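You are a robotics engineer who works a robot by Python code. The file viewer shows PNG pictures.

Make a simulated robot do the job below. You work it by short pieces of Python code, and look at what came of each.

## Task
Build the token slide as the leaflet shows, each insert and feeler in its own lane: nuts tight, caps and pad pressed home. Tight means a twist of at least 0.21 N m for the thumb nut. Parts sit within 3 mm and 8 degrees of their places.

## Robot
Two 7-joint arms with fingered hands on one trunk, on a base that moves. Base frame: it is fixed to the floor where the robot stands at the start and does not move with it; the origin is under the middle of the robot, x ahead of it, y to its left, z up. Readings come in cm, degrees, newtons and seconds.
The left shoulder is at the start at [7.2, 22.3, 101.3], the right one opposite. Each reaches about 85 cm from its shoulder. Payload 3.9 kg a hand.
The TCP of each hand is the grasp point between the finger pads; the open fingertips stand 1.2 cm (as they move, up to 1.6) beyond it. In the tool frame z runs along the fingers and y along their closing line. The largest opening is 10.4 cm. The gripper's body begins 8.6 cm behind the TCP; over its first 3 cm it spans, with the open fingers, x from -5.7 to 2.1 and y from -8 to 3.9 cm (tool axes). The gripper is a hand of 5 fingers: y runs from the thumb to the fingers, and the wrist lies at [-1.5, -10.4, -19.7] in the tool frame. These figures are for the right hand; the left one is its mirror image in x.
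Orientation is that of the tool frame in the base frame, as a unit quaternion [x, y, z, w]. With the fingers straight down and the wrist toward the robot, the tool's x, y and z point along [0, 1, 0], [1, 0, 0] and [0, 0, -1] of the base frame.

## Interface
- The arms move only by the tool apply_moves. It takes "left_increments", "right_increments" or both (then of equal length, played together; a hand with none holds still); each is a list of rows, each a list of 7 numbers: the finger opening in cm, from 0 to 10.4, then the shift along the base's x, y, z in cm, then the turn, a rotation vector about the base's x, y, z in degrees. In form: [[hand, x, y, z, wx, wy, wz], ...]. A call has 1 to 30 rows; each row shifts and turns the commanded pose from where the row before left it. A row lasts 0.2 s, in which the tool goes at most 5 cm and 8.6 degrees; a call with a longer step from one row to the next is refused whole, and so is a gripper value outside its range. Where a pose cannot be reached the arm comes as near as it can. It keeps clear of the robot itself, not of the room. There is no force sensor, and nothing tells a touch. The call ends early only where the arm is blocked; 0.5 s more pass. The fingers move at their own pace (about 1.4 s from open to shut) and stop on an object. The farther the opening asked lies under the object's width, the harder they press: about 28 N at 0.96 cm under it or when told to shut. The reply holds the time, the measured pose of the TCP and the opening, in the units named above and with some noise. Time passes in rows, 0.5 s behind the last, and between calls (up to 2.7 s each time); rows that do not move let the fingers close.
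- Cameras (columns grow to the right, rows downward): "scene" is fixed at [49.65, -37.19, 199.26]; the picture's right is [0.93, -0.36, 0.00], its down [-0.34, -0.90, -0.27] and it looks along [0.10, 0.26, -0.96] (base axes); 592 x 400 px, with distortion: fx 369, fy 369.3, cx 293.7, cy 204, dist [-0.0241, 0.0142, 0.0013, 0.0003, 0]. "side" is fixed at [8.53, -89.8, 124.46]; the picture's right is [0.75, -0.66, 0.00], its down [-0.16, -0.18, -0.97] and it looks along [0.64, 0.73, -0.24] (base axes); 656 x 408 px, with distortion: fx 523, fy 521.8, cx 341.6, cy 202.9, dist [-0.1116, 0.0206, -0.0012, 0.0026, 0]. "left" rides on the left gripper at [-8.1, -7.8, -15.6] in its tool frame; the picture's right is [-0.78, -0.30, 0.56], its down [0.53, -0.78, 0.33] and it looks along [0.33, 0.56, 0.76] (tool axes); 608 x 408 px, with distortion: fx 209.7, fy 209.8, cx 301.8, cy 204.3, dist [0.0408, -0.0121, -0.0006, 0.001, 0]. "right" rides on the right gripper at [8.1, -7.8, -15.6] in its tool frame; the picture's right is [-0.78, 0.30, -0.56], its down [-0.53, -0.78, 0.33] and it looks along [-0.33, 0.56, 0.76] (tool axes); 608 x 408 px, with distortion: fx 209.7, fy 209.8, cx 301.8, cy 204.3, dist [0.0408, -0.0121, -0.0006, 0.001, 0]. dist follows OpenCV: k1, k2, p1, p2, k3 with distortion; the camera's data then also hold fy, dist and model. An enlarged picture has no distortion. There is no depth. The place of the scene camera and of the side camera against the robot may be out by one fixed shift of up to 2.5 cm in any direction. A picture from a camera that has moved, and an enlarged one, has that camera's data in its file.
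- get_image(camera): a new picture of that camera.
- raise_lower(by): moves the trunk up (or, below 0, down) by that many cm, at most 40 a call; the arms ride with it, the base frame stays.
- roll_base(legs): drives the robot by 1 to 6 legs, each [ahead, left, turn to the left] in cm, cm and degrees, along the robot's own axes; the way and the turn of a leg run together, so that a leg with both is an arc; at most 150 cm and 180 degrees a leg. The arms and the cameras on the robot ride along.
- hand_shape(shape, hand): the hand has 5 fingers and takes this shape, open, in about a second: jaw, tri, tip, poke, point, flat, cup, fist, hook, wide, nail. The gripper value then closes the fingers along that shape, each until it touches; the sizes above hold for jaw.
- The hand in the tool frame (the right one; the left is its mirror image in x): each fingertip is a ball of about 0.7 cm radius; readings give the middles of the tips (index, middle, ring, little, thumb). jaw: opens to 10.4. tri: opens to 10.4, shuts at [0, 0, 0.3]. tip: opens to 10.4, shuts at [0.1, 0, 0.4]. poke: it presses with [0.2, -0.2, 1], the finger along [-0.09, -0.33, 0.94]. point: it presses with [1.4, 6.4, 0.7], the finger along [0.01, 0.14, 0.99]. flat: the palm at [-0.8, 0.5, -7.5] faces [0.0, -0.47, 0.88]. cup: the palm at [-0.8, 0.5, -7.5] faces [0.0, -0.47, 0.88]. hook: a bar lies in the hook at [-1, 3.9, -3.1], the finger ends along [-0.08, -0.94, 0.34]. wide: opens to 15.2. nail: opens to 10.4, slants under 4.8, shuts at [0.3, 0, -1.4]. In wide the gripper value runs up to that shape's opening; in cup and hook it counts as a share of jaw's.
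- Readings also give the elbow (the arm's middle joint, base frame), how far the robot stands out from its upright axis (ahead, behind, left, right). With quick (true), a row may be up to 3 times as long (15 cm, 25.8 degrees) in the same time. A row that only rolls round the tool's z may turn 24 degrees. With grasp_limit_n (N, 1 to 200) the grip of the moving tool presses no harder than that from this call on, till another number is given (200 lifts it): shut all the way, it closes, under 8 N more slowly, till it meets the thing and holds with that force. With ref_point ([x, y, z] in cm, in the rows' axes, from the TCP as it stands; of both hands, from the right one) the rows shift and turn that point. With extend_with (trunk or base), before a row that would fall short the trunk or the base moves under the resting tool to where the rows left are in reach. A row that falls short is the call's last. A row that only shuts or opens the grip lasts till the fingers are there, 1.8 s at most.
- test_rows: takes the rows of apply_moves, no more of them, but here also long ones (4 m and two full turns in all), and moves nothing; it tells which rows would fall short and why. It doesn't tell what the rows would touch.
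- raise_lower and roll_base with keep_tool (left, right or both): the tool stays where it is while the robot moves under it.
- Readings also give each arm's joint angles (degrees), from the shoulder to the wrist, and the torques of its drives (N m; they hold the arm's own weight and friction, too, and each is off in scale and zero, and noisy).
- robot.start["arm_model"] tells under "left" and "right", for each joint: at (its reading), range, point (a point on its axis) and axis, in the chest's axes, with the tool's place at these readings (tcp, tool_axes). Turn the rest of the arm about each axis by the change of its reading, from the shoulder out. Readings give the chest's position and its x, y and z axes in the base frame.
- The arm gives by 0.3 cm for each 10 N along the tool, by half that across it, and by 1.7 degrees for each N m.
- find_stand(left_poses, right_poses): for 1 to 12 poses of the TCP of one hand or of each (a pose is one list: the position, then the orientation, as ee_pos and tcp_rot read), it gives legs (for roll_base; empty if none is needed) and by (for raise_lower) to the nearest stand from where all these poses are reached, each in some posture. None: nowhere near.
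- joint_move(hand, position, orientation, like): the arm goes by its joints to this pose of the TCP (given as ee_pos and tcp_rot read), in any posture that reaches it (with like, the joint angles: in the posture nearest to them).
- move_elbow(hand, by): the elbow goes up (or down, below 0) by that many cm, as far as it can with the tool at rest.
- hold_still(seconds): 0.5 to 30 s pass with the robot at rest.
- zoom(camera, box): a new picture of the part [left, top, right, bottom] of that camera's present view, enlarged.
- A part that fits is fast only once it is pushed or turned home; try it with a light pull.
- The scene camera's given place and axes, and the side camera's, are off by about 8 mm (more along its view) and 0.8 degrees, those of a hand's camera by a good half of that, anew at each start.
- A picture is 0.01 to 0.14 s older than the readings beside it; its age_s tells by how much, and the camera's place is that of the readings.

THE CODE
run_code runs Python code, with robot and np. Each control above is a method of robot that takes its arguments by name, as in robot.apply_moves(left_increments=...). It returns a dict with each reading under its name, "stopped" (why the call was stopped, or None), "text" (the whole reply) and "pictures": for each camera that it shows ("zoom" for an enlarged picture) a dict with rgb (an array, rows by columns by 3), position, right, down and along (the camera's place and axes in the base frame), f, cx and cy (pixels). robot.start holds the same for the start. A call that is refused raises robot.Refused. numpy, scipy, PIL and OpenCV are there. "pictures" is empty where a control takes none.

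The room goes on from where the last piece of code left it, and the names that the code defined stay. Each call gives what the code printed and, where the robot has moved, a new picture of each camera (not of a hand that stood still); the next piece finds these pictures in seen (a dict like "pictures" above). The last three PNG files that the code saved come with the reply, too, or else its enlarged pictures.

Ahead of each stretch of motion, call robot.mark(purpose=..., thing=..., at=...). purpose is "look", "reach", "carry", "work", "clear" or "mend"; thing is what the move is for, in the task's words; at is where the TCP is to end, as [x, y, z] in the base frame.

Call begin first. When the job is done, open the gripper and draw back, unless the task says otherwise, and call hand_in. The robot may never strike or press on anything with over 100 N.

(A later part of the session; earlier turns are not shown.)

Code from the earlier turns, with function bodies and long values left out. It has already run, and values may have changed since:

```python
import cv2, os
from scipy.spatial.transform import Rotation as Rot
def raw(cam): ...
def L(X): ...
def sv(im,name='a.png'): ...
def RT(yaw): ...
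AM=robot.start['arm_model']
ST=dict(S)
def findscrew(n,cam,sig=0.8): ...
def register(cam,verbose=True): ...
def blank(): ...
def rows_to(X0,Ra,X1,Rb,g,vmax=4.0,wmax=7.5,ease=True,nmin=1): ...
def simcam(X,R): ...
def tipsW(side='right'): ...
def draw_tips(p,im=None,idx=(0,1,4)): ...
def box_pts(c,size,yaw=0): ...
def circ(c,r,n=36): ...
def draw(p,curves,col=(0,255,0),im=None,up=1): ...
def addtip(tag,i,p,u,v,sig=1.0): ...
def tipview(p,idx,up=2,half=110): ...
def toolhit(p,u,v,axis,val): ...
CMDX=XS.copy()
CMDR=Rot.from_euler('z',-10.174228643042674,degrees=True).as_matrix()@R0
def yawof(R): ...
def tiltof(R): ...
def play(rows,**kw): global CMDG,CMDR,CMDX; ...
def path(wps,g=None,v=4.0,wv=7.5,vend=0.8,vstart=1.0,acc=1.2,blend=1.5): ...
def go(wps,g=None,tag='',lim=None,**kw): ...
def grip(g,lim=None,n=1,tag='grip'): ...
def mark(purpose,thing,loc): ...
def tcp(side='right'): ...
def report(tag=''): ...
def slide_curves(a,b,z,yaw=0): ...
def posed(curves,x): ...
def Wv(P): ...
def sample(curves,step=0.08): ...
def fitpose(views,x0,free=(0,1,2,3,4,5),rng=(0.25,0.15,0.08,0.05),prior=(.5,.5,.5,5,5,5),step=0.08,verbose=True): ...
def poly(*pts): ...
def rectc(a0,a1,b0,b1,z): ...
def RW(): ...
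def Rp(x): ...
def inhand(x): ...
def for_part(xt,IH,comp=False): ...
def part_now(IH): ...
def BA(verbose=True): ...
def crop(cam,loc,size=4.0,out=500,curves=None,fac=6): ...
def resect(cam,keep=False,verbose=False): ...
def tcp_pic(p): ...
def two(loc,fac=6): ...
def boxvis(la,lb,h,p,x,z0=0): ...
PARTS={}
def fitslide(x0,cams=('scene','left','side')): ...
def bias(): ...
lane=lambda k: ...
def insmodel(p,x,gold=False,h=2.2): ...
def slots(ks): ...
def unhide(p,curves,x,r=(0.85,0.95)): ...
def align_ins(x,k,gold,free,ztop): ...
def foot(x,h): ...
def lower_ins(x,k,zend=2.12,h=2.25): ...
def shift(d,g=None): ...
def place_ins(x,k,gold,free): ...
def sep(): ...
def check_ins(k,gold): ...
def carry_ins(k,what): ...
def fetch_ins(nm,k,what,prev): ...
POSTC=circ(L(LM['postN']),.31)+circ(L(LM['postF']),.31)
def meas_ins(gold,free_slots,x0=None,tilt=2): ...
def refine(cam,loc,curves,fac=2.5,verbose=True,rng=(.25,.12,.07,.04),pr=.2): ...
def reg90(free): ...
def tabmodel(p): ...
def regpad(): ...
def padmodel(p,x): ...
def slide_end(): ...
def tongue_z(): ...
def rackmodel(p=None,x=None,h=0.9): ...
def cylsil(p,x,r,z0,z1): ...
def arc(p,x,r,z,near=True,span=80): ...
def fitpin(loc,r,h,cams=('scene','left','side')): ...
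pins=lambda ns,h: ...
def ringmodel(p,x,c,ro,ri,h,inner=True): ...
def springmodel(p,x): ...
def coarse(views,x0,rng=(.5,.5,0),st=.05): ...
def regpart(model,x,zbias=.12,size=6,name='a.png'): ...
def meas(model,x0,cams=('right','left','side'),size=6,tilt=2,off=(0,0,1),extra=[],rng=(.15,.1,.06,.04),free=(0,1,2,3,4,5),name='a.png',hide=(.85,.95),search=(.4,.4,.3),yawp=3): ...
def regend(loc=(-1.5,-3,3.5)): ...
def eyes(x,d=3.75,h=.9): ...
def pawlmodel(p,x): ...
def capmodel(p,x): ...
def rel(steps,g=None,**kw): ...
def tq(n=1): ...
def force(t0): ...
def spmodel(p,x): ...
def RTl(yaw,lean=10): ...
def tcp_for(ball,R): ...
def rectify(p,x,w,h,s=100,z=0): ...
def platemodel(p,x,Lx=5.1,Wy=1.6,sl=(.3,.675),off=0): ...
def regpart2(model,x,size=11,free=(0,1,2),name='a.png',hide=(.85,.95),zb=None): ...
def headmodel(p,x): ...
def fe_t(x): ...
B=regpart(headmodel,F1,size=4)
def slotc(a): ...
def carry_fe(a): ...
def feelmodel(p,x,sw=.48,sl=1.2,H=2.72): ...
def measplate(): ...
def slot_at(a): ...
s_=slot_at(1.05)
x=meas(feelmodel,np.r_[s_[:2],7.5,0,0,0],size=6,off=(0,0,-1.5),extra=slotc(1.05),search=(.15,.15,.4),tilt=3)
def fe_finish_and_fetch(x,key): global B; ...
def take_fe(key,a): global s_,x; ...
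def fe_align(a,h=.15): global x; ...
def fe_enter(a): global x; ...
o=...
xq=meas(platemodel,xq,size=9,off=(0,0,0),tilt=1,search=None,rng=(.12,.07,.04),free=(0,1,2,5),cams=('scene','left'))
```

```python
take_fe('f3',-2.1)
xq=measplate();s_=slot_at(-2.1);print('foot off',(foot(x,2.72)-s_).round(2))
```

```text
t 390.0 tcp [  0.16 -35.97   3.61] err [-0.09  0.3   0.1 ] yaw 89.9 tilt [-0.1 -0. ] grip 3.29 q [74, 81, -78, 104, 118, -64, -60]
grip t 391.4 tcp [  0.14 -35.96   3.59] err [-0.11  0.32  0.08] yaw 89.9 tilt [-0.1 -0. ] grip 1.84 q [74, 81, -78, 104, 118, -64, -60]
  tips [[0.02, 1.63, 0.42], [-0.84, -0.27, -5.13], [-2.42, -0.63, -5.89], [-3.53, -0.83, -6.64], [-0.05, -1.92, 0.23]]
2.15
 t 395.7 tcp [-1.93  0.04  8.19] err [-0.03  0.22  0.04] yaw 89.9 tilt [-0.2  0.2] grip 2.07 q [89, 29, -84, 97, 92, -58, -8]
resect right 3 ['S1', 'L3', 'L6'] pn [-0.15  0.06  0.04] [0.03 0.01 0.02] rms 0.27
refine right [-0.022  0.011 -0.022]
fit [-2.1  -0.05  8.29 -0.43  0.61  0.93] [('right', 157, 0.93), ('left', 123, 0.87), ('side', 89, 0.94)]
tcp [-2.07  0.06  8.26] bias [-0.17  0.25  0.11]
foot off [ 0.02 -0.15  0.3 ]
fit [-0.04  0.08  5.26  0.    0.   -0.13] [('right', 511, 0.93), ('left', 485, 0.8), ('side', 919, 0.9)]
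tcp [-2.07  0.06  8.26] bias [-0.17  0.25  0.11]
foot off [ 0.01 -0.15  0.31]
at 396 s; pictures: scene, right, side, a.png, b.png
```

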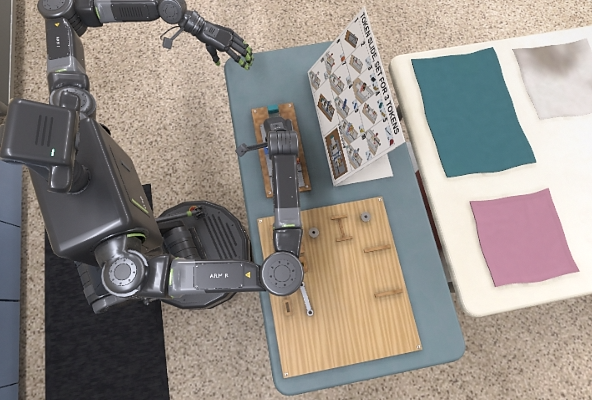

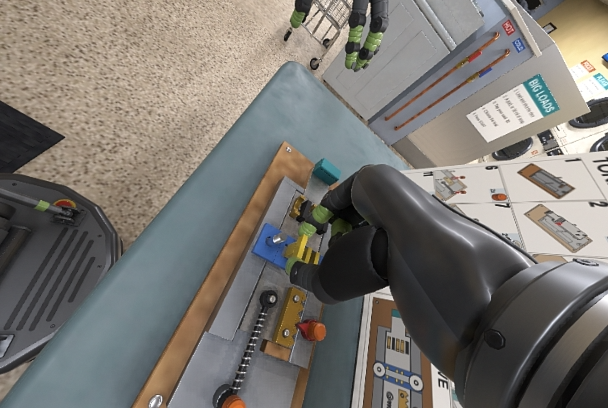

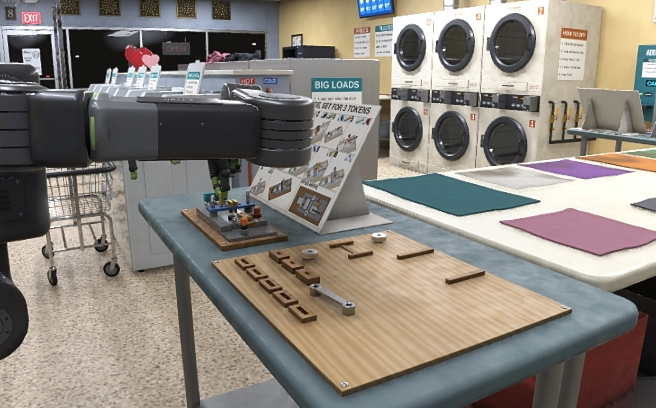

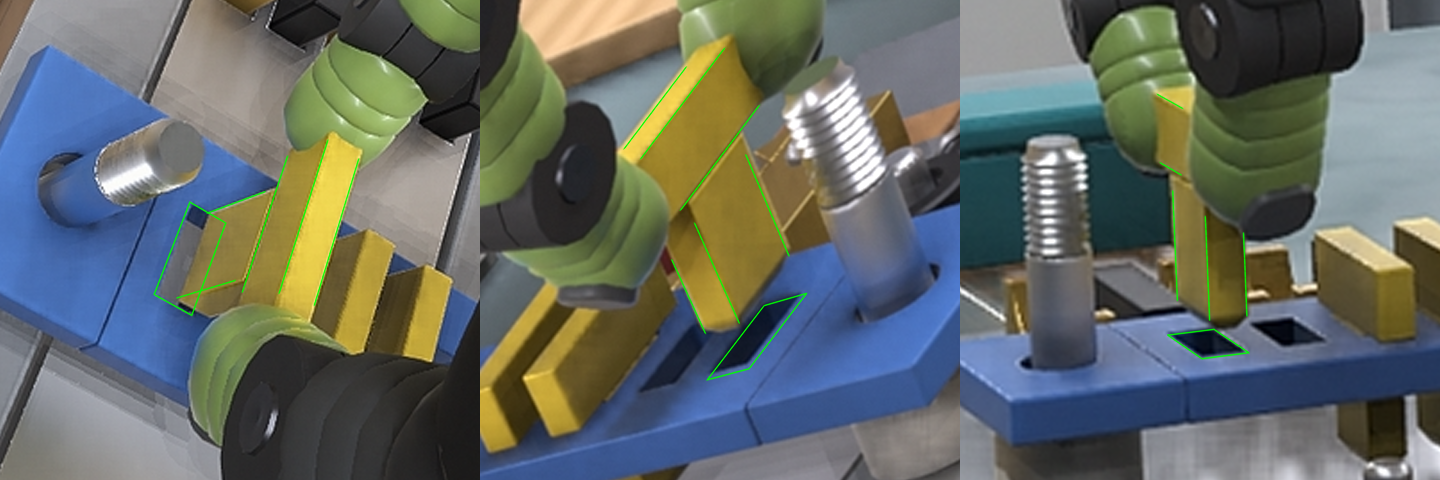

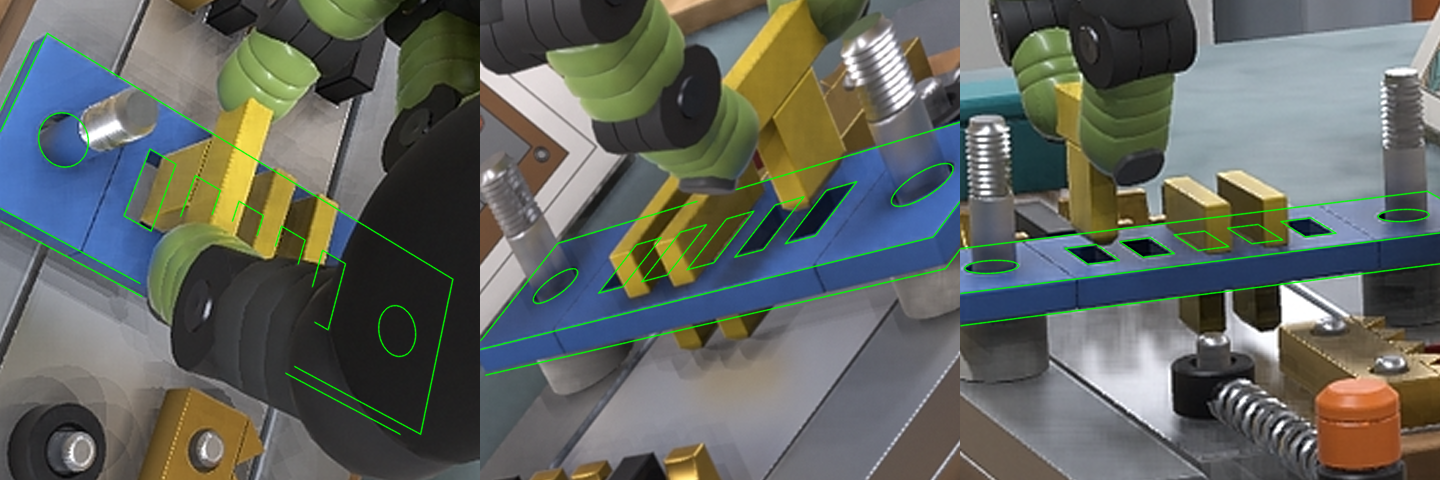

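```python
o=fe_align(-2.1)
if np.abs(o[:2]).max()<.13: o=fe_enter(-2.1)
```

```text
t 396.1 tcp [-2.06  0.12  8.2 ] err [-0.15  0.15  0.2 ] yaw 90.0 tilt [-0.1  0.1] grip 2.07 q [89, 29, -84, 96, 92, -58, -8]
resect right 3 ['S1', 'L3', 'L6'] pn [-0.07 -0.03  0.  ] [ 0.02 -0.03  0.01] rms 0.34
refine right [-0.011 -0.018 -0.016]
fit [-2.14 -0.03  8.22 -0.12  0.92  1.36] [('right', 150, 1.0), ('left', 126, 0.87), ('side', 104, 0.84)]
tcp [-2.12  0.09  8.22] bias [-0.21  0.12  0.22]
foot off [-0.04 -0.12  0.24]
 t 397.5 tcp [-1.9   0.31  7.19] err [-0.03  0.22 -0.05] yaw 89.9 tilt [-0.   0.2] grip 1.98 q [88, 28, -85, 96, 92, -57, -9]
resect right 3 ['S1', 'L3', 'L6'] pn [-0.08  0.02  0.12] [ 0.05 -0.09  0.01] rms 0.38
refine right [-0.023 -0.004 -0.035]
fit [-1.98  0.23  7.32 -2.68  4.11 -0.3 ] [('right', 107, 0.98), ('left', 110, 0.7), ('side', 51, 1.0)]
tcp [-1.96  0.32  7.34] bias [-0.09  0.24  0.1 ]
foot off [-0.04  0.02 -0.66] 1.98
at 397 s; pictures: scene, right, side, a.png
```

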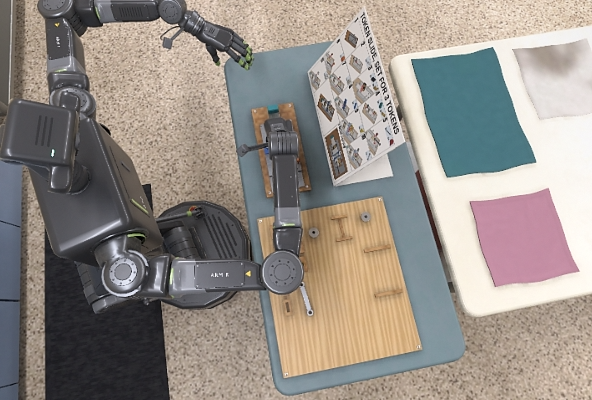

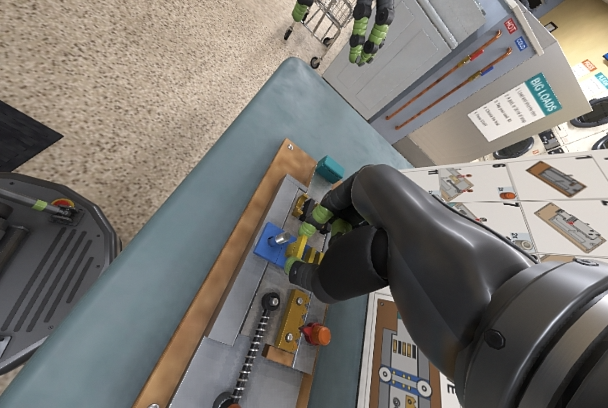

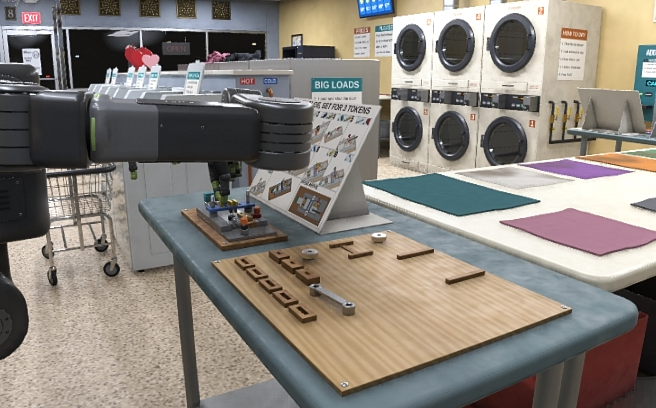

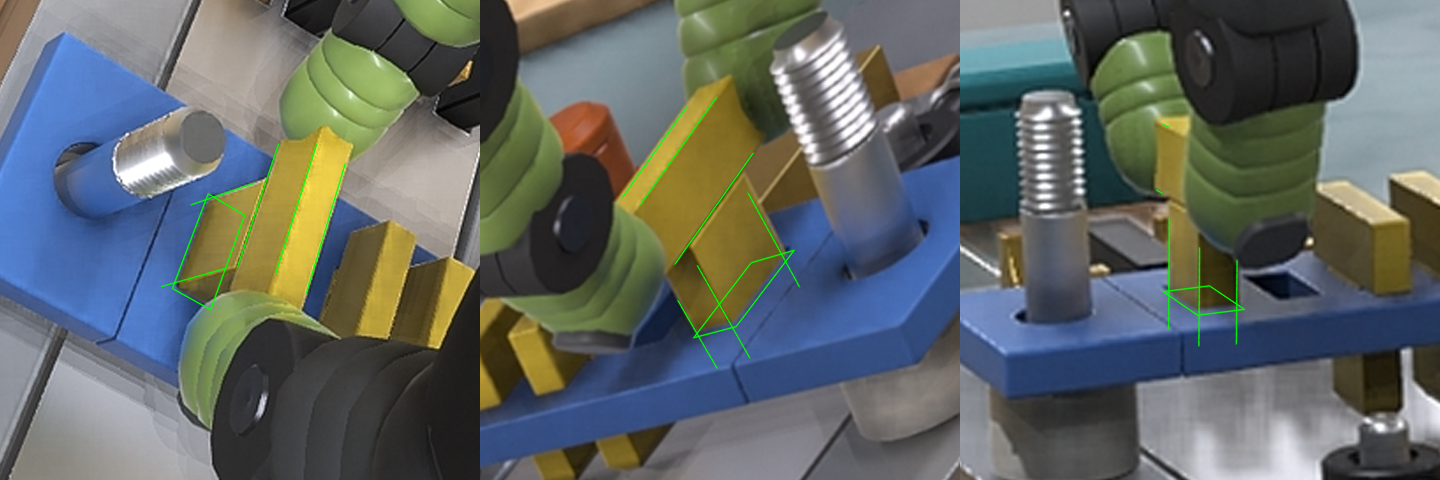

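```python
rel([(-.12,-.12,-.1)]);raw('right')
fe_finish_and_fetch(x,None)
b1,b2=np.array([-1.51,-41.8]),np.array([-.57,-49.78]);cb=(b1+b2)/2;an=np.degrees(np.arctan2(*(b1-b2)[::-1]));print(cb,an,np.linalg.norm(b1-b2))
xr=np.r_[cb,2.25,0,0,an]
raw('scene');raw('side');ps=two(xr[:3])
ims=[rectify(p,xr,12,4.4) for p in ps]
for im in ims:
    for t in np.arange(-5,5.1,1): cv2.line(im,(int(600+t*100),215),(int(600+t*100),225),(255,0,0),1)
sv(np.vstack(ims),'a.png');sv(crop('side',xr[:3],10,800),'b.png')
```

```text
[ -1.04 -45.79] 96.71816831555236 8.035172680160649
at 401 s; pictures: scene, right, side, a.png, b.png
```

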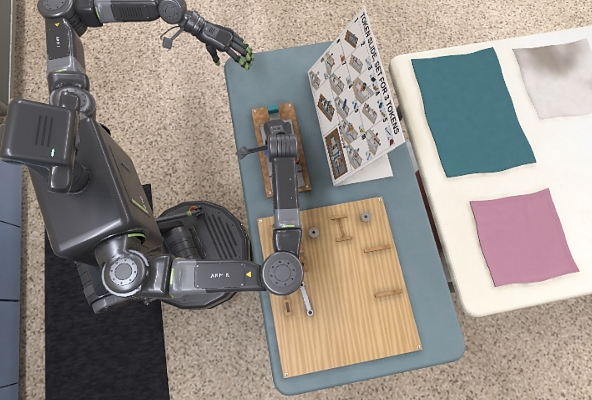

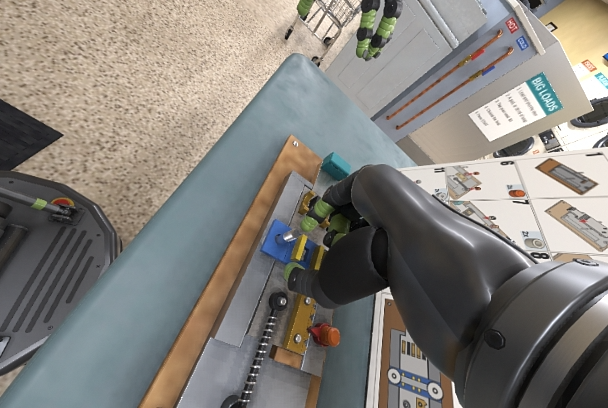

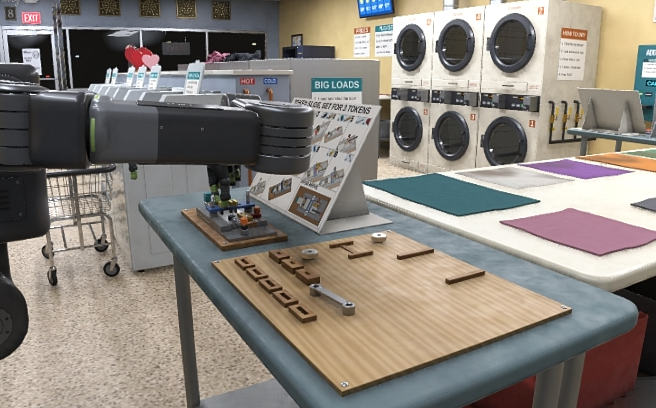

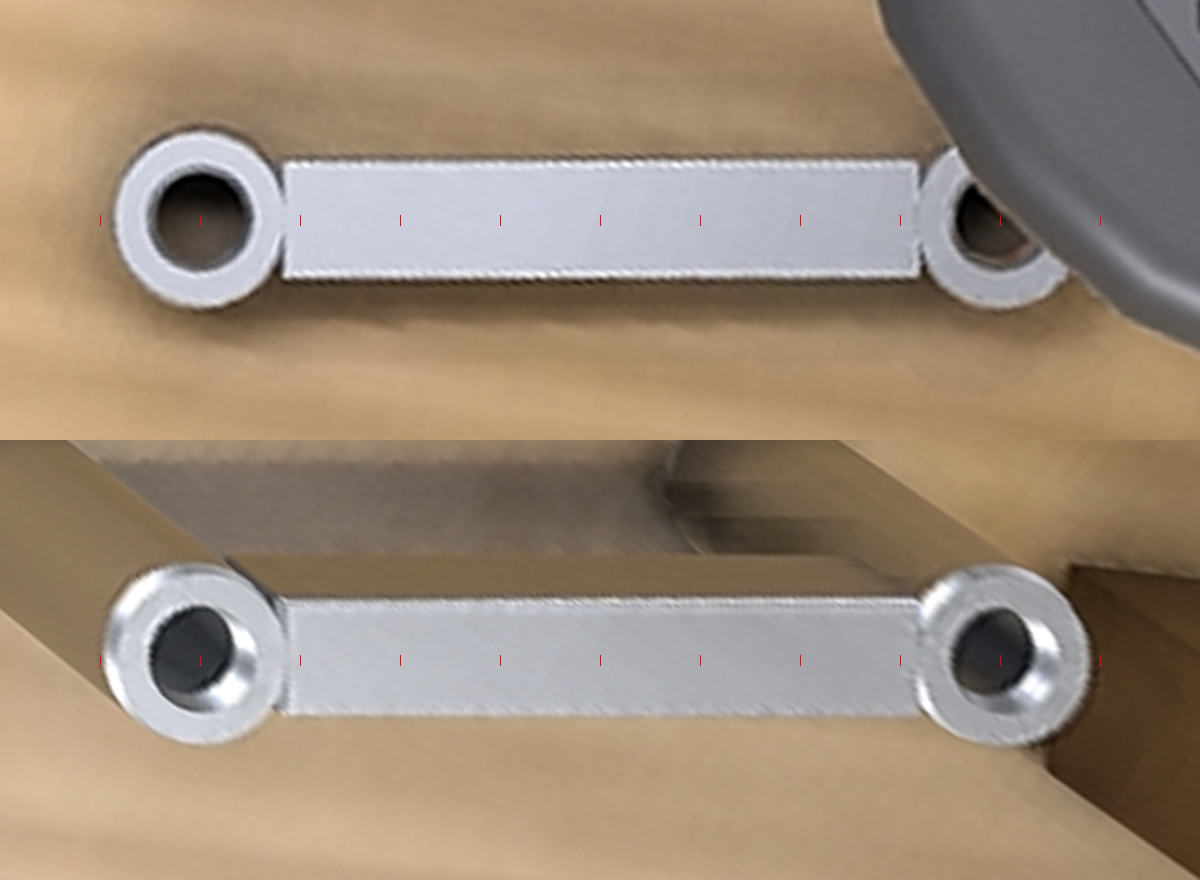

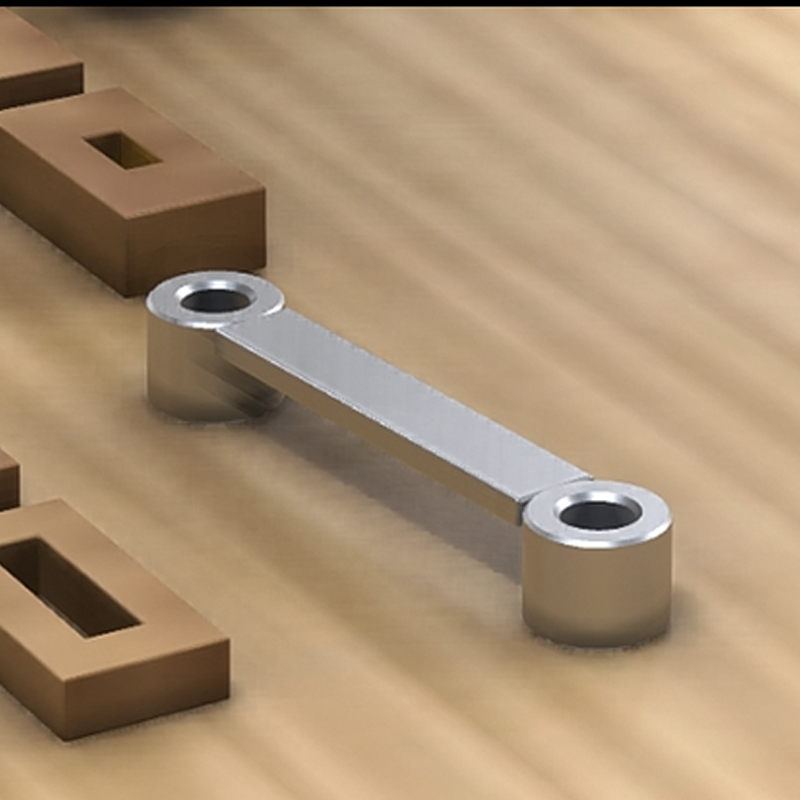

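```python
def barmodel(p,x):
    R=Rot.from_euler('xyz',x[3:],degrees=True).as_matrix();v=R.T@(L(p['position'])-np.array(x[:3]))
    cs=[]
    for s in(-1,1):
        cs+=ringmodel(p,x,np.array([4.*s,0]),.9,.52,1.4)+poly((-3.15,.59*s,0),(3.15,.59*s,0))
        if v[1]*s>.6: cs+=poly((-3.1,.6*s,-.35),(3.1,.6*s,-.35))
    return cs
xr=fitpose([(p,barmodel(p,xr)) for p in ps],xr,free=(0,1,5),rng=(.1,.06,.04))
yw=xr[5]-90;Rb=RT(yw);tg=np.r_[xr[:2],2.08]-RW().T@Rb@np.array([.07,-.1,.33]);B=np.array([-.2,.2,.1]);c=L(CMDX)
rows=path([(np.r_[c[:2],8.4],CMDR,3.2),((-1.8,-6,8.9),85,3.0),(tg-B+[0,2,4],yw,2.2),(tg-B+[0,0,1.7],yw,2.2)],vend=.4,vstart=.6,acc=1.0,blend=1.2,v=3.8)
t=robot.test_rows(right_increments=rows)['text'];print(len(rows),t[:200])
if 'every row' in t:
    mark('reach','keeper bar',tg);play(rows);report();B=regpart2(barmodel,xr,size=10)
```

```text
fit [ -1.05 -45.75   2.25   0.     0.    96.74] [('scene', 336, 0.81), ('side', 250, 0.96)]
18 every row is in reach
right fingertips at the last pose, as now bent (base frame): [[57.0, -37.0, 93.6], [54.1, -37.8, 98.8], [53.7, -39.3, 99.6], [53.5, -40.5, 100.4], [52.2, -36.7, 93.7]]
 t 405.9 tcp [ -0.72 -45.93   4.  ] err [ 0.02  0.08 -0.01] yaw 6.7 tilt [ 0.  -0.1] grip 2.03 q [79, 102, -86, 128, 61, -53, 46]
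fit [ -0.95 -45.73   2.25   0.     0.    96.74] [('right', 181, 0.7)]
tcp [ -0.81 -45.95   3.99] bias [-0.08  0.06 -0.02] [-0.01, 1.79, 0.41] [-0.02, -1.9, 0.31]
at 406 s; pictures: scene, right, side, a.png
```

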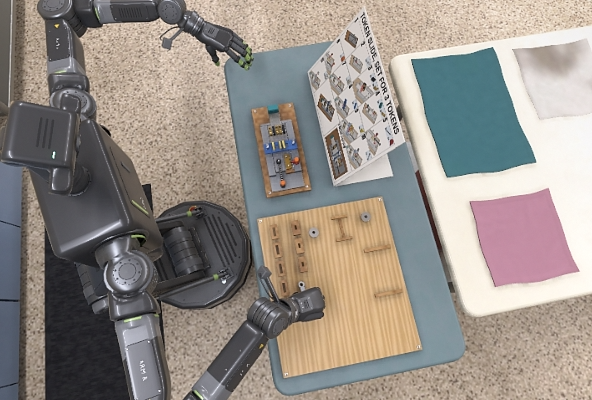

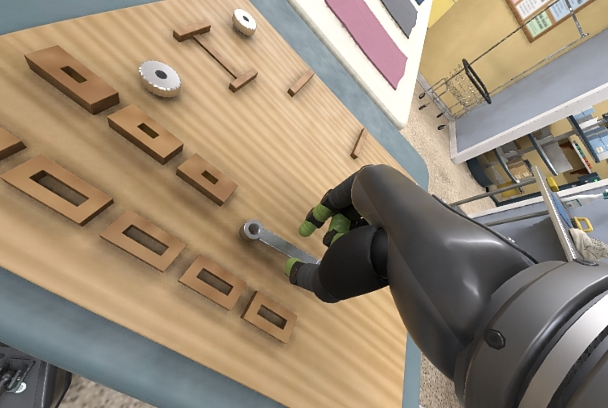

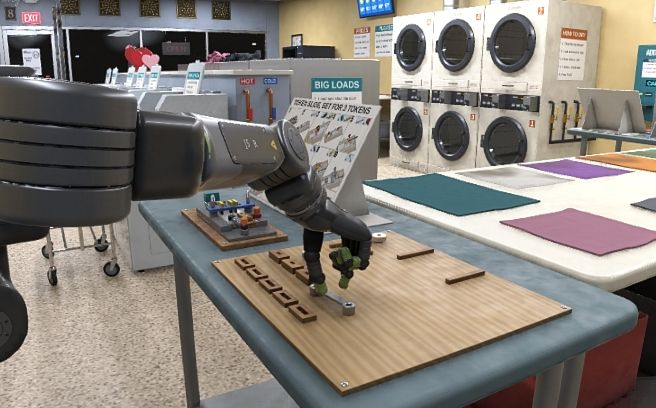

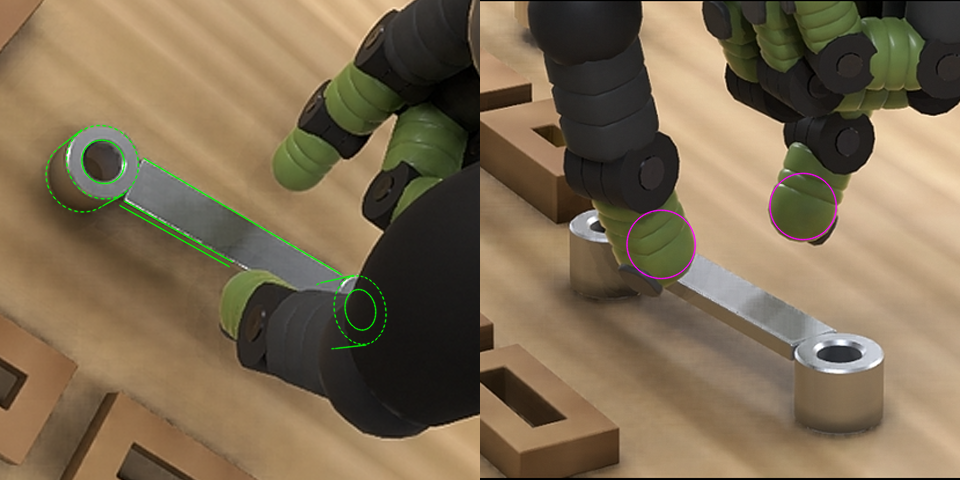

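```python
B=np.array([-.15,.12,.08])
go([(tg-B,yw,2.0)],v=.6,vend=.25,vstart=.45)
B=regpart2(barmodel,xr,size=6)
X,R=tcp();print([L(X+R@np.array(ST['right_fingertips'][i])).round(2) for i in(0,4)])
```

```text
t 407.0 tcp [ -0.7  -45.76   2.42] err [0.09 0.17 0.09] yaw 6.7 tilt [-0.1 -0.2] grip 1.85 q [78, 101, -88, 128, 57, -50, 48]
fit [ -0.81 -45.73   2.12   0.     0.    96.74] [('right', 213, 0.94)]
tcp [ -0.93 -45.78   2.55] bias [-0.14  0.15  0.22] [-0.01, 1.69, 0.36] [-0.02, -1.9, 0.31]
[array([  0.75, -45.59,   2.19]), array([ -2.81, -46.02,   2.23])]
at 407 s; pictures: scene, right, side, a.png
```

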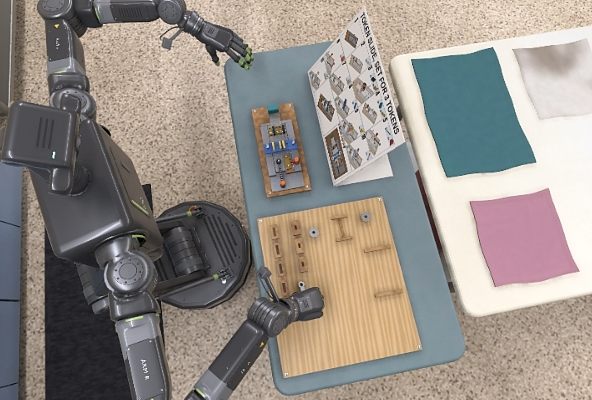

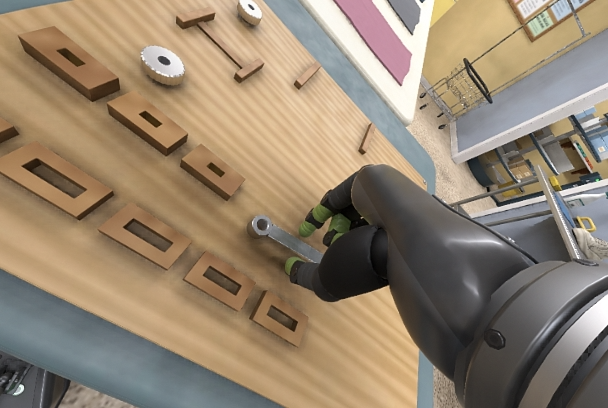

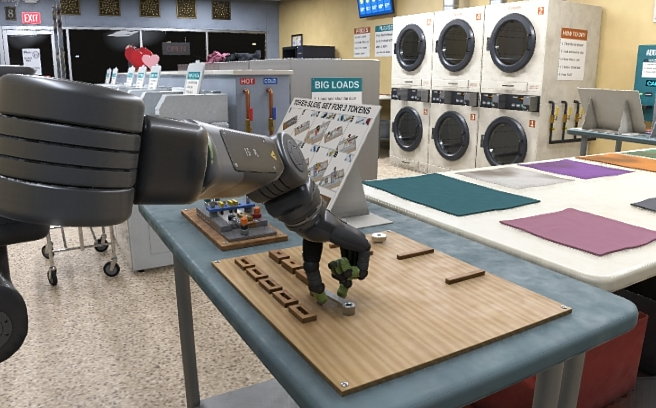

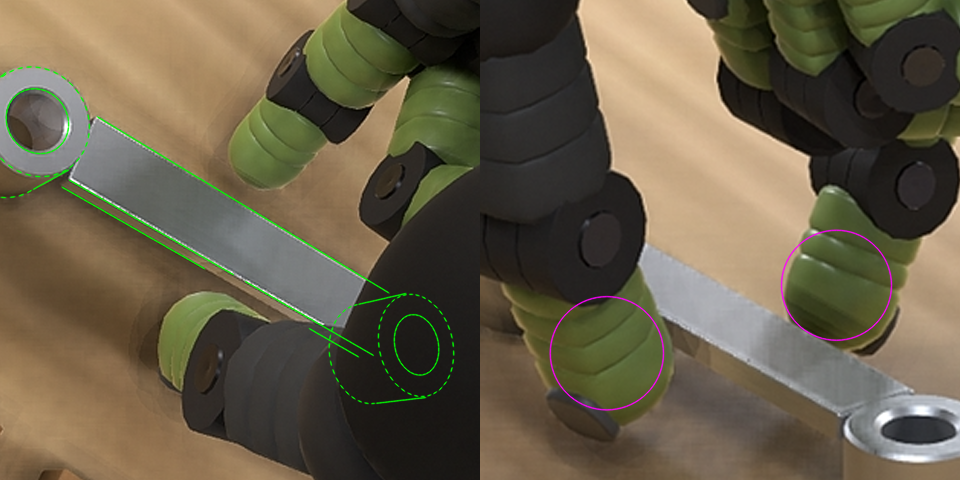

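```python
grip(0,lim=8);print(sep())
mark('carry','keeper bar',(0,0,7.3))
rel([(0,0,.4),(0,0,.7),(0,0,.8)]);report();print(sep(),ST['right_fingertips'])
raw('side');x=meas(barmodel,xr+[0,0,1.8,0,0,0],size=11,off=(0,0,-.5),cams=('right','side'),search=(.3,.3,.4),tilt=6)
```

```text
grip t 408.4 tcp [ -0.71 -45.76   2.4 ] err [0.08 0.17 0.07] yaw 6.6 tilt [-0.1 -0.2] grip 0.56 q [78, 101, -88, 128, 57, -50, 48]
  tips [[0.08, 1.06, 0.35], [-0.89, -0.4, -5.26], [-2.56, -0.74, -6.04], [-3.51, -0.77, -6.65], [-0.05, -1.26, 0.31]]
0.9200000000000004
 t 409.4 tcp [ -0.89 -45.6    4.25] err [-0.1   0.33  0.02] yaw 6.8 tilt [-0.1 -0.1] grip 0.52 q [79, 102, -85, 129, 61, -53, 46]
0.9200000000000004 [[0.08, 1.06, 0.35], [-0.79, -0.19, -5.85], [-2.55, -0.48, -6.5], [-3.71, -0.65, -7.03], [-0.05, -1.26, 0.31]]
fit [ -0.98 -45.53   4.13   2.6    0.42  98.4 ] [('right', 243, 0.8), ('side', 347, 0.9)]
tcp [ -0.89 -45.6    4.25] bias [-0.1   0.33  0.02]
at 409 s; pictures: scene, right, side, a.png
```

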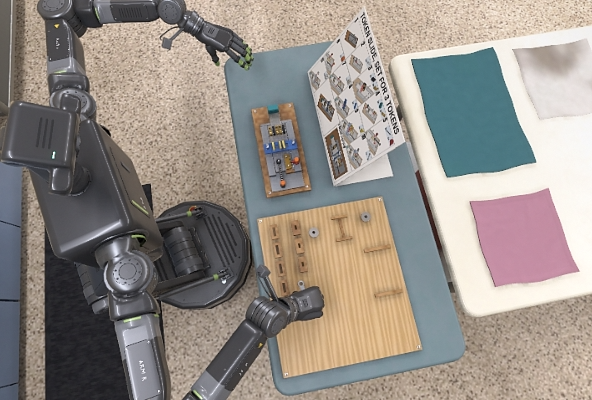

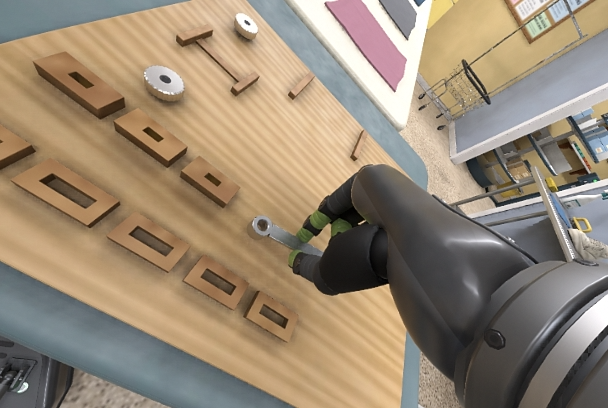

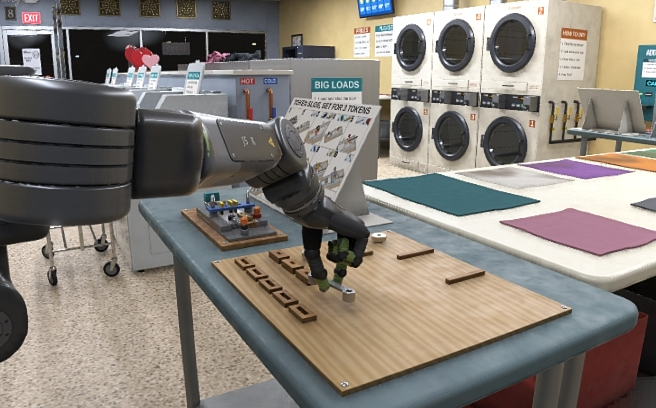

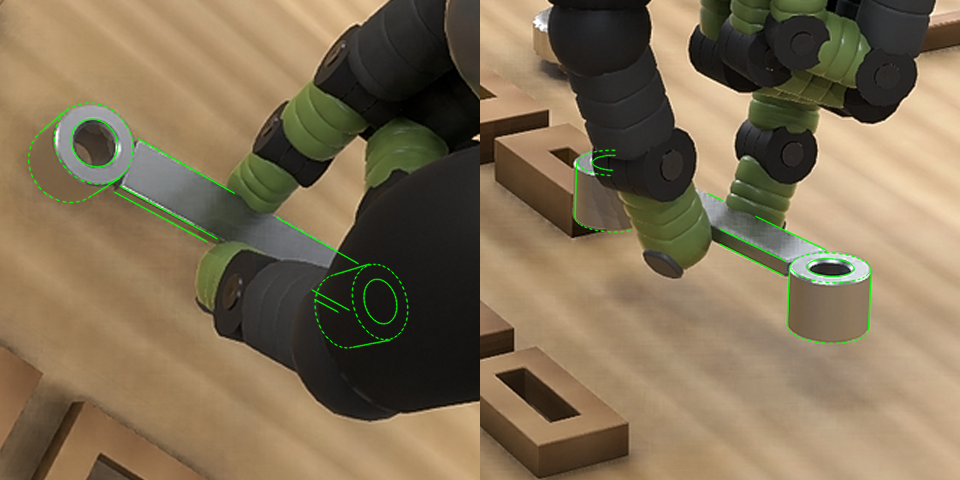

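```python
IH=inhand(x);print(IH[0].round(2))
Xt,Rt=for_part((0,0,10.0,0,0,180),IH);B=np.array([-.12,.2,.1])
rows=path([(L(CMDX)+[0,0,3.5],yw),(Xt+[0,-8,1.5]-B,Rt),(Xt+[0,0,1.0]-B,Rt),(Xt-B,Rt)],v=3.2,acc=.8,vstart=.8,vend=.4,blend=3)
t=robot.test_rows(right_increments=rows+[[0,0,0,-3.5,0,0,0]])['text'];print(len(rows),t[:200])
if 'every row' in t:
    play(rows);report();regend();print(sep())
    x0=part_now(IH);x0[5]%=360
    x=meas(barmodel,x0,size=11,off=(0,0,-1),tilt=5,search=(.4,.4,.3),extra=POSTC)
```

```text
[ 0.09 -0.09  0.12]
20 every row is in reach
right fingertips at the last pose, as now bent (base frame): [[63.9, 9.1, 96.1], [64.5, 7.4, 102.4], [66.1, 6.8, 102.9], [67.3, 6.4, 103.4], [63.5, 6.9, 96.1]]
 t 414.4 tcp [ 0.15  0.13 10.06] err [-0.07  0.26  0.03] yaw 88.5 tilt [ 0.5 -2.6] grip 0.73 q [87, 29, -79, 93, 94, -60, -11]
resect right 6 ['S1', 'S2', 'L0', 'L3', 'L6', 'L11'] pn [-0.12  0.04  0.01] [0.04 0.04 0.01] rms 0.54
0.8800000000000003
fit [ -0.03   0.02  10.     0.05  -0.29 180.11] [('right', 334, 0.96), ('left', 248, 0.79), ('side', 556, 0.82)]
tcp [ 0.02  0.15 10.07] bias [-0.19  0.27  0.05]
at 414 s; pictures: scene, right, side, a.png
```

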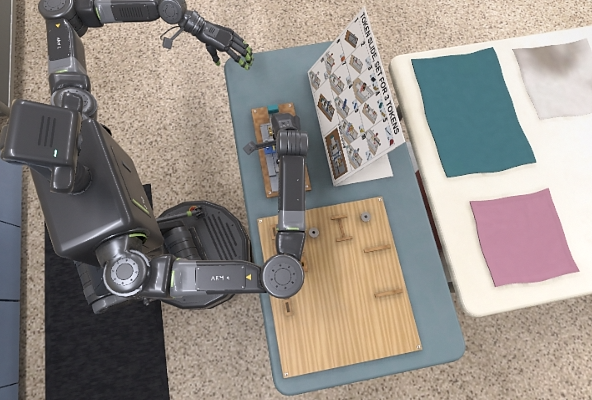

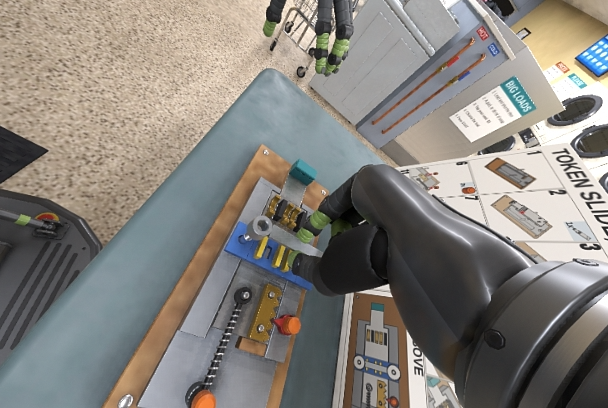

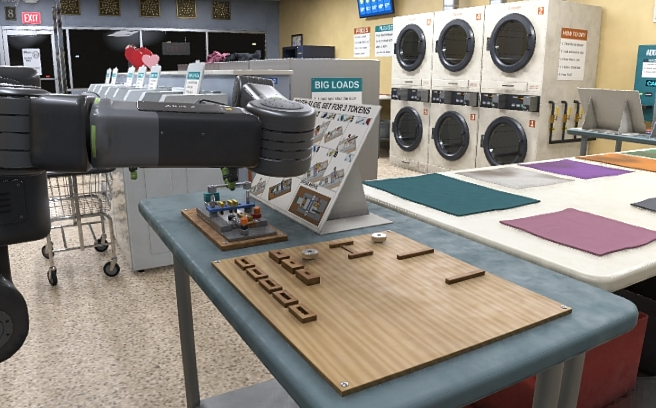

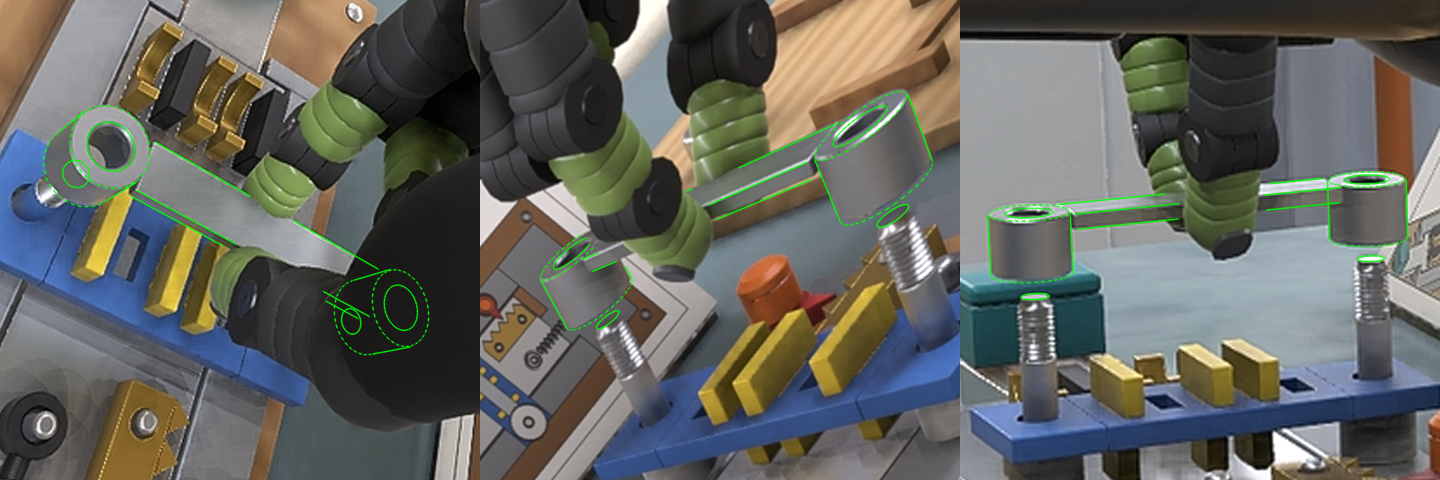

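```python
IH=inhand(x);t0=tq()
rel([(.02,0,-.2),(0,0,-.2),(0,0,-.2),(0,0,-.2),(0,0,-.2),(0,0,-.2)]);report();regend()
x0=part_now(IH);x0[5]%=360
x=meas(barmodel,x0,size=11,off=(0,0,-1),tilt=5,search=(.2,.2,.3),extra=POSTC);print(force(t0),sep())
```

```text
t 415.9 tcp [ 0.24 -0.08  8.79] err [ 0.01  0.05 -0.03] yaw 88.6 tilt [ 0.5 -2.7] grip 0.74 q [86, 29, -79, 93, 93, -59, -12]
resect right 6 ['S1', 'S2', 'L0', 'L3', 'L6', 'L11'] pn [-0.12  0.12  0.16] [ 0.1   0.05 -0.01] rms 0.44
fit [  0.05  -0.11   8.88  -0.57  -2.25 180.  ] [('right', 337, 0.91), ('left', 329, 0.75), ('side', 519, 0.83)]
tcp [0.1  0.02 8.95] bias [-0.13  0.14  0.13]
[0.  1.5 1.2] 0.77
at 416 s; pictures: scene, right, side, a.png
```

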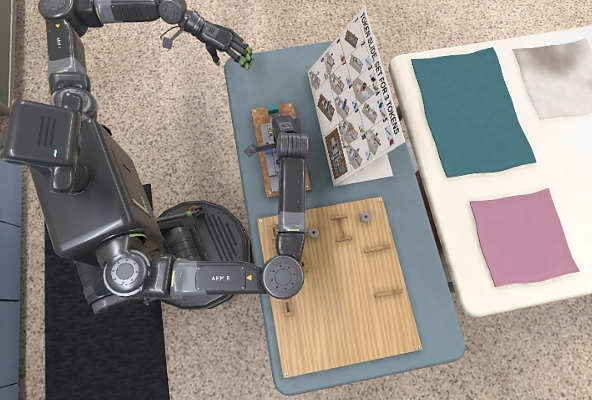

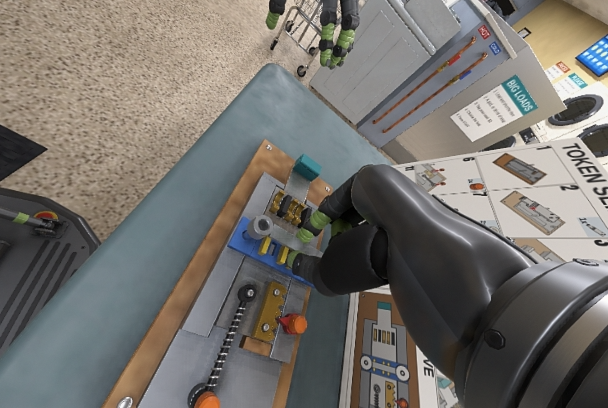

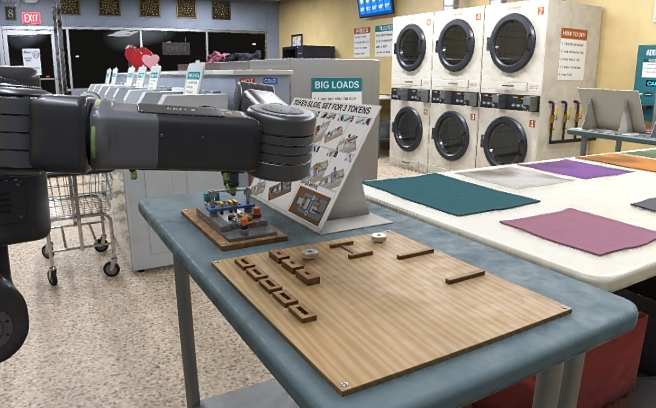

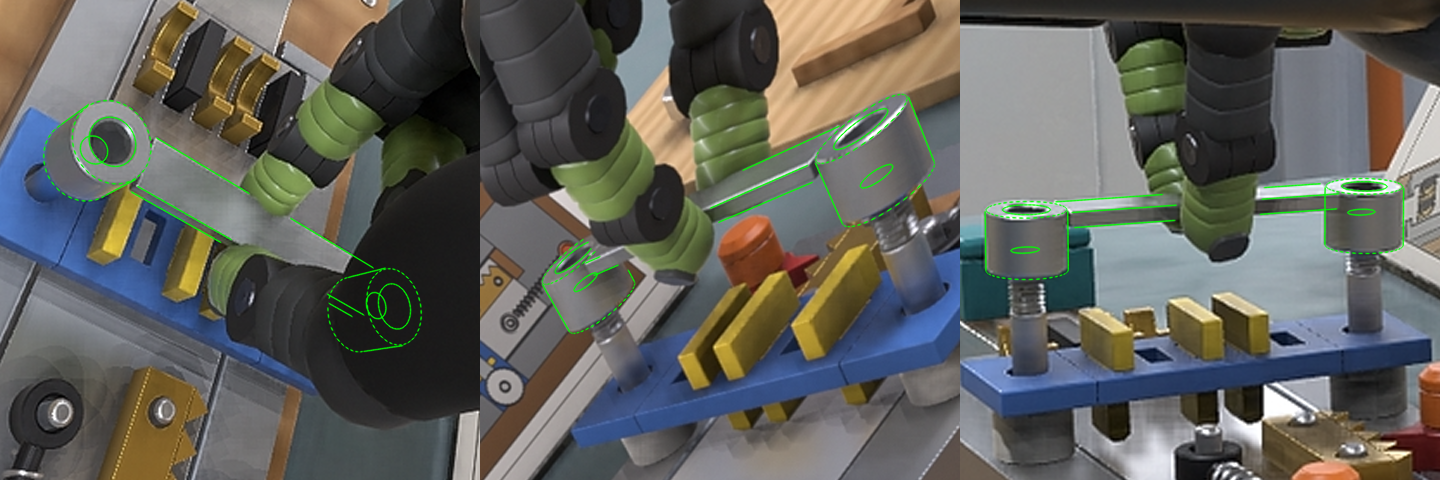

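```python
rel([(-.04,.1,-.15),(0,0,-.3),(0,0,-.35),(0,0,-.35),(0,0,-.3),(0,0,-.2)]);report();regend()
x=meas(barmodel,np.r_[0,0,7.22,0,-1,180],size=11,off=(0,0,-1),tilt=5,search=(.2,.2,.3),extra=POSTC);print(force(t0),sep())
```

```text
t 417.3 tcp [0.09 0.39 7.34] err [-0.11  0.42  0.16] yaw 88.5 tilt [ 0.5 -2.8] grip 0.69 q [84, 29, -80, 93, 91, -58, -12]
resect right 4 ['S1', 'S2', 'L3', 'L6'] pn [-0.12 -0.17 -0.01] [-0.05 -0.05  0.01] rms 0.37
refine right [-0.036  0.054 -0.014]
fit [ -0.05  -0.01   7.27  -1.61   0.2  180.05] [('right', 282, 0.89), ('left', 386, 0.85), ('side', 533, 0.8)]
tcp [0.03 0.14 7.32] bias [-0.16  0.16  0.15]
[ 0.1 -0.   4.1] 0.8500000000000001
at 418 s; pictures: scene, right, side, a.png
```

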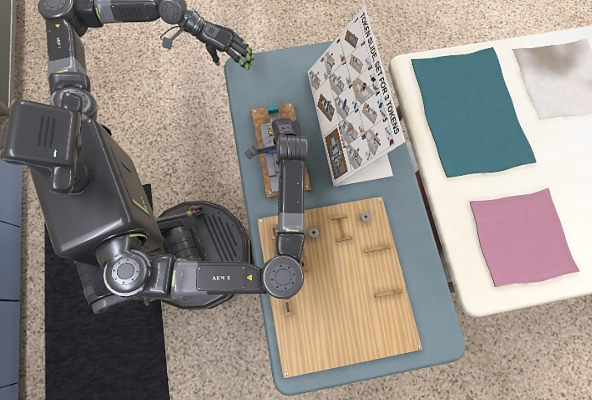

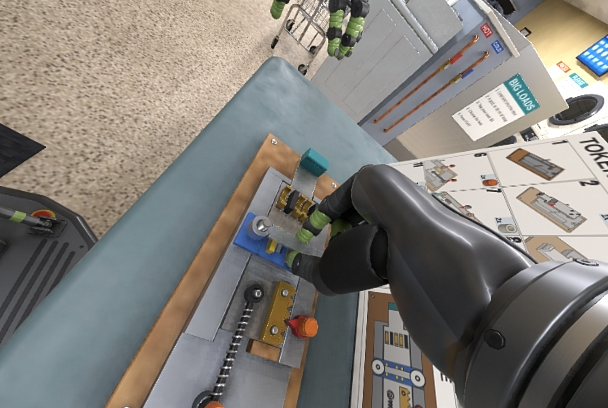

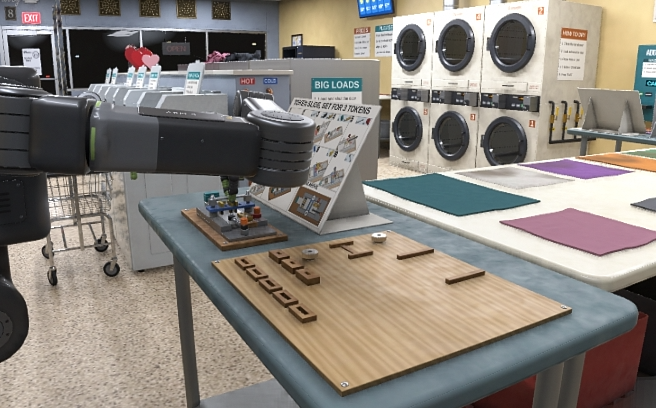

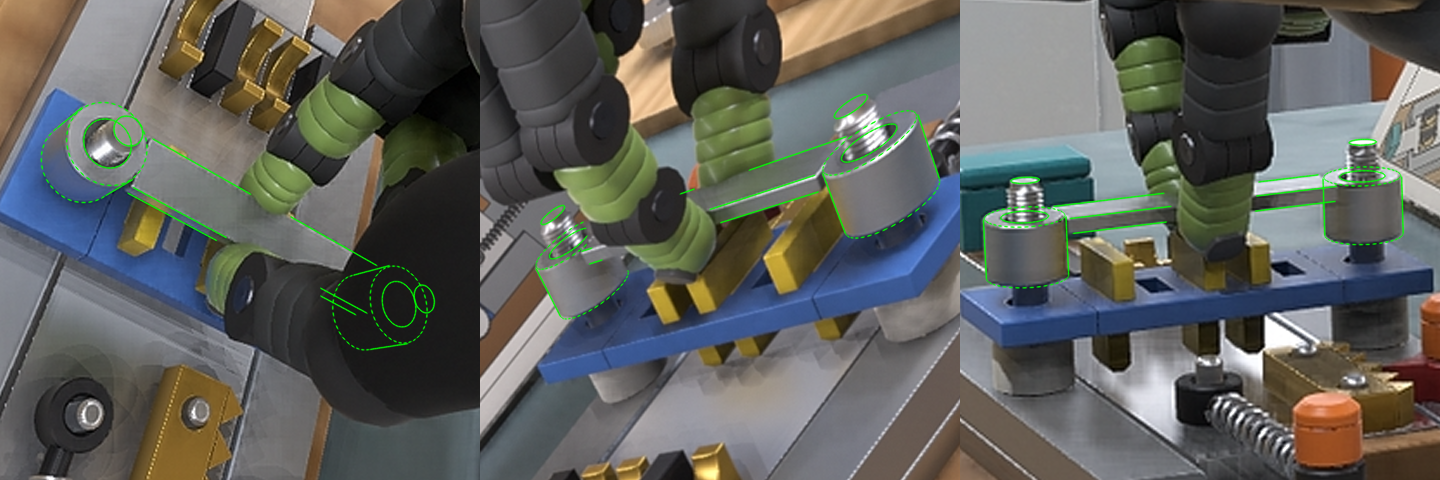

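```python
rel([(0,0,-.08)]);mark('clear','keeper bar',(0,0,9.5))
play([[2.4,0,0,0,0,0,0]]*3);report();regend()
x=meas(barmodel,np.r_[0,0,6.65,0,0,180],size=11,off=(0,0,-1),tilt=5,search=(.2,.2,.5),extra=POSTC)
raw('scene');n1=np.array([4.92,-27.69,2.38]);n2=np.array([21.21,-25.87,2.38])
sv(np.hstack([crop('side',n1-[0,0,.7],4.5,450),crop('side',n2-[0,0,.7],4.5,450),crop('scene',n2,4.5,450)]),'b.png')
print(AM['right']['range'])
```

```text
t 420.3 tcp [0.12 0.23 7.15] err [-0.08  0.25  0.05] yaw 88.6 tilt [ 0.5 -2.8] grip 2.74 q [84, 29, -80, 93, 91, -58, -12]
resect right 3 ['S1', 'L3', 'L6'] pn [-0.12 -0.03 -0.07] [-0.06  0.07 -0.01] rms 0.48
refine right [-0.009  0.029 -0.005]
fit [ -0.02   0.04   6.67  -0.52   0.04 179.96] [('right', 479, 0.9), ('left', 345, 0.83), ('side', 521, 0.78)]
tcp [0.02 0.15 7.09] bias [-0.18  0.17 -0.01]
[[-66.0, 170.0], [-23.0, 147.0], [-147.0, 147.0], [2.0, 144.0], [-164.0, 164.0], [-115.0, 115.0], [-172.0, 172.0]]
at 420 s; pictures: scene, right, side, a.png, b.png
```

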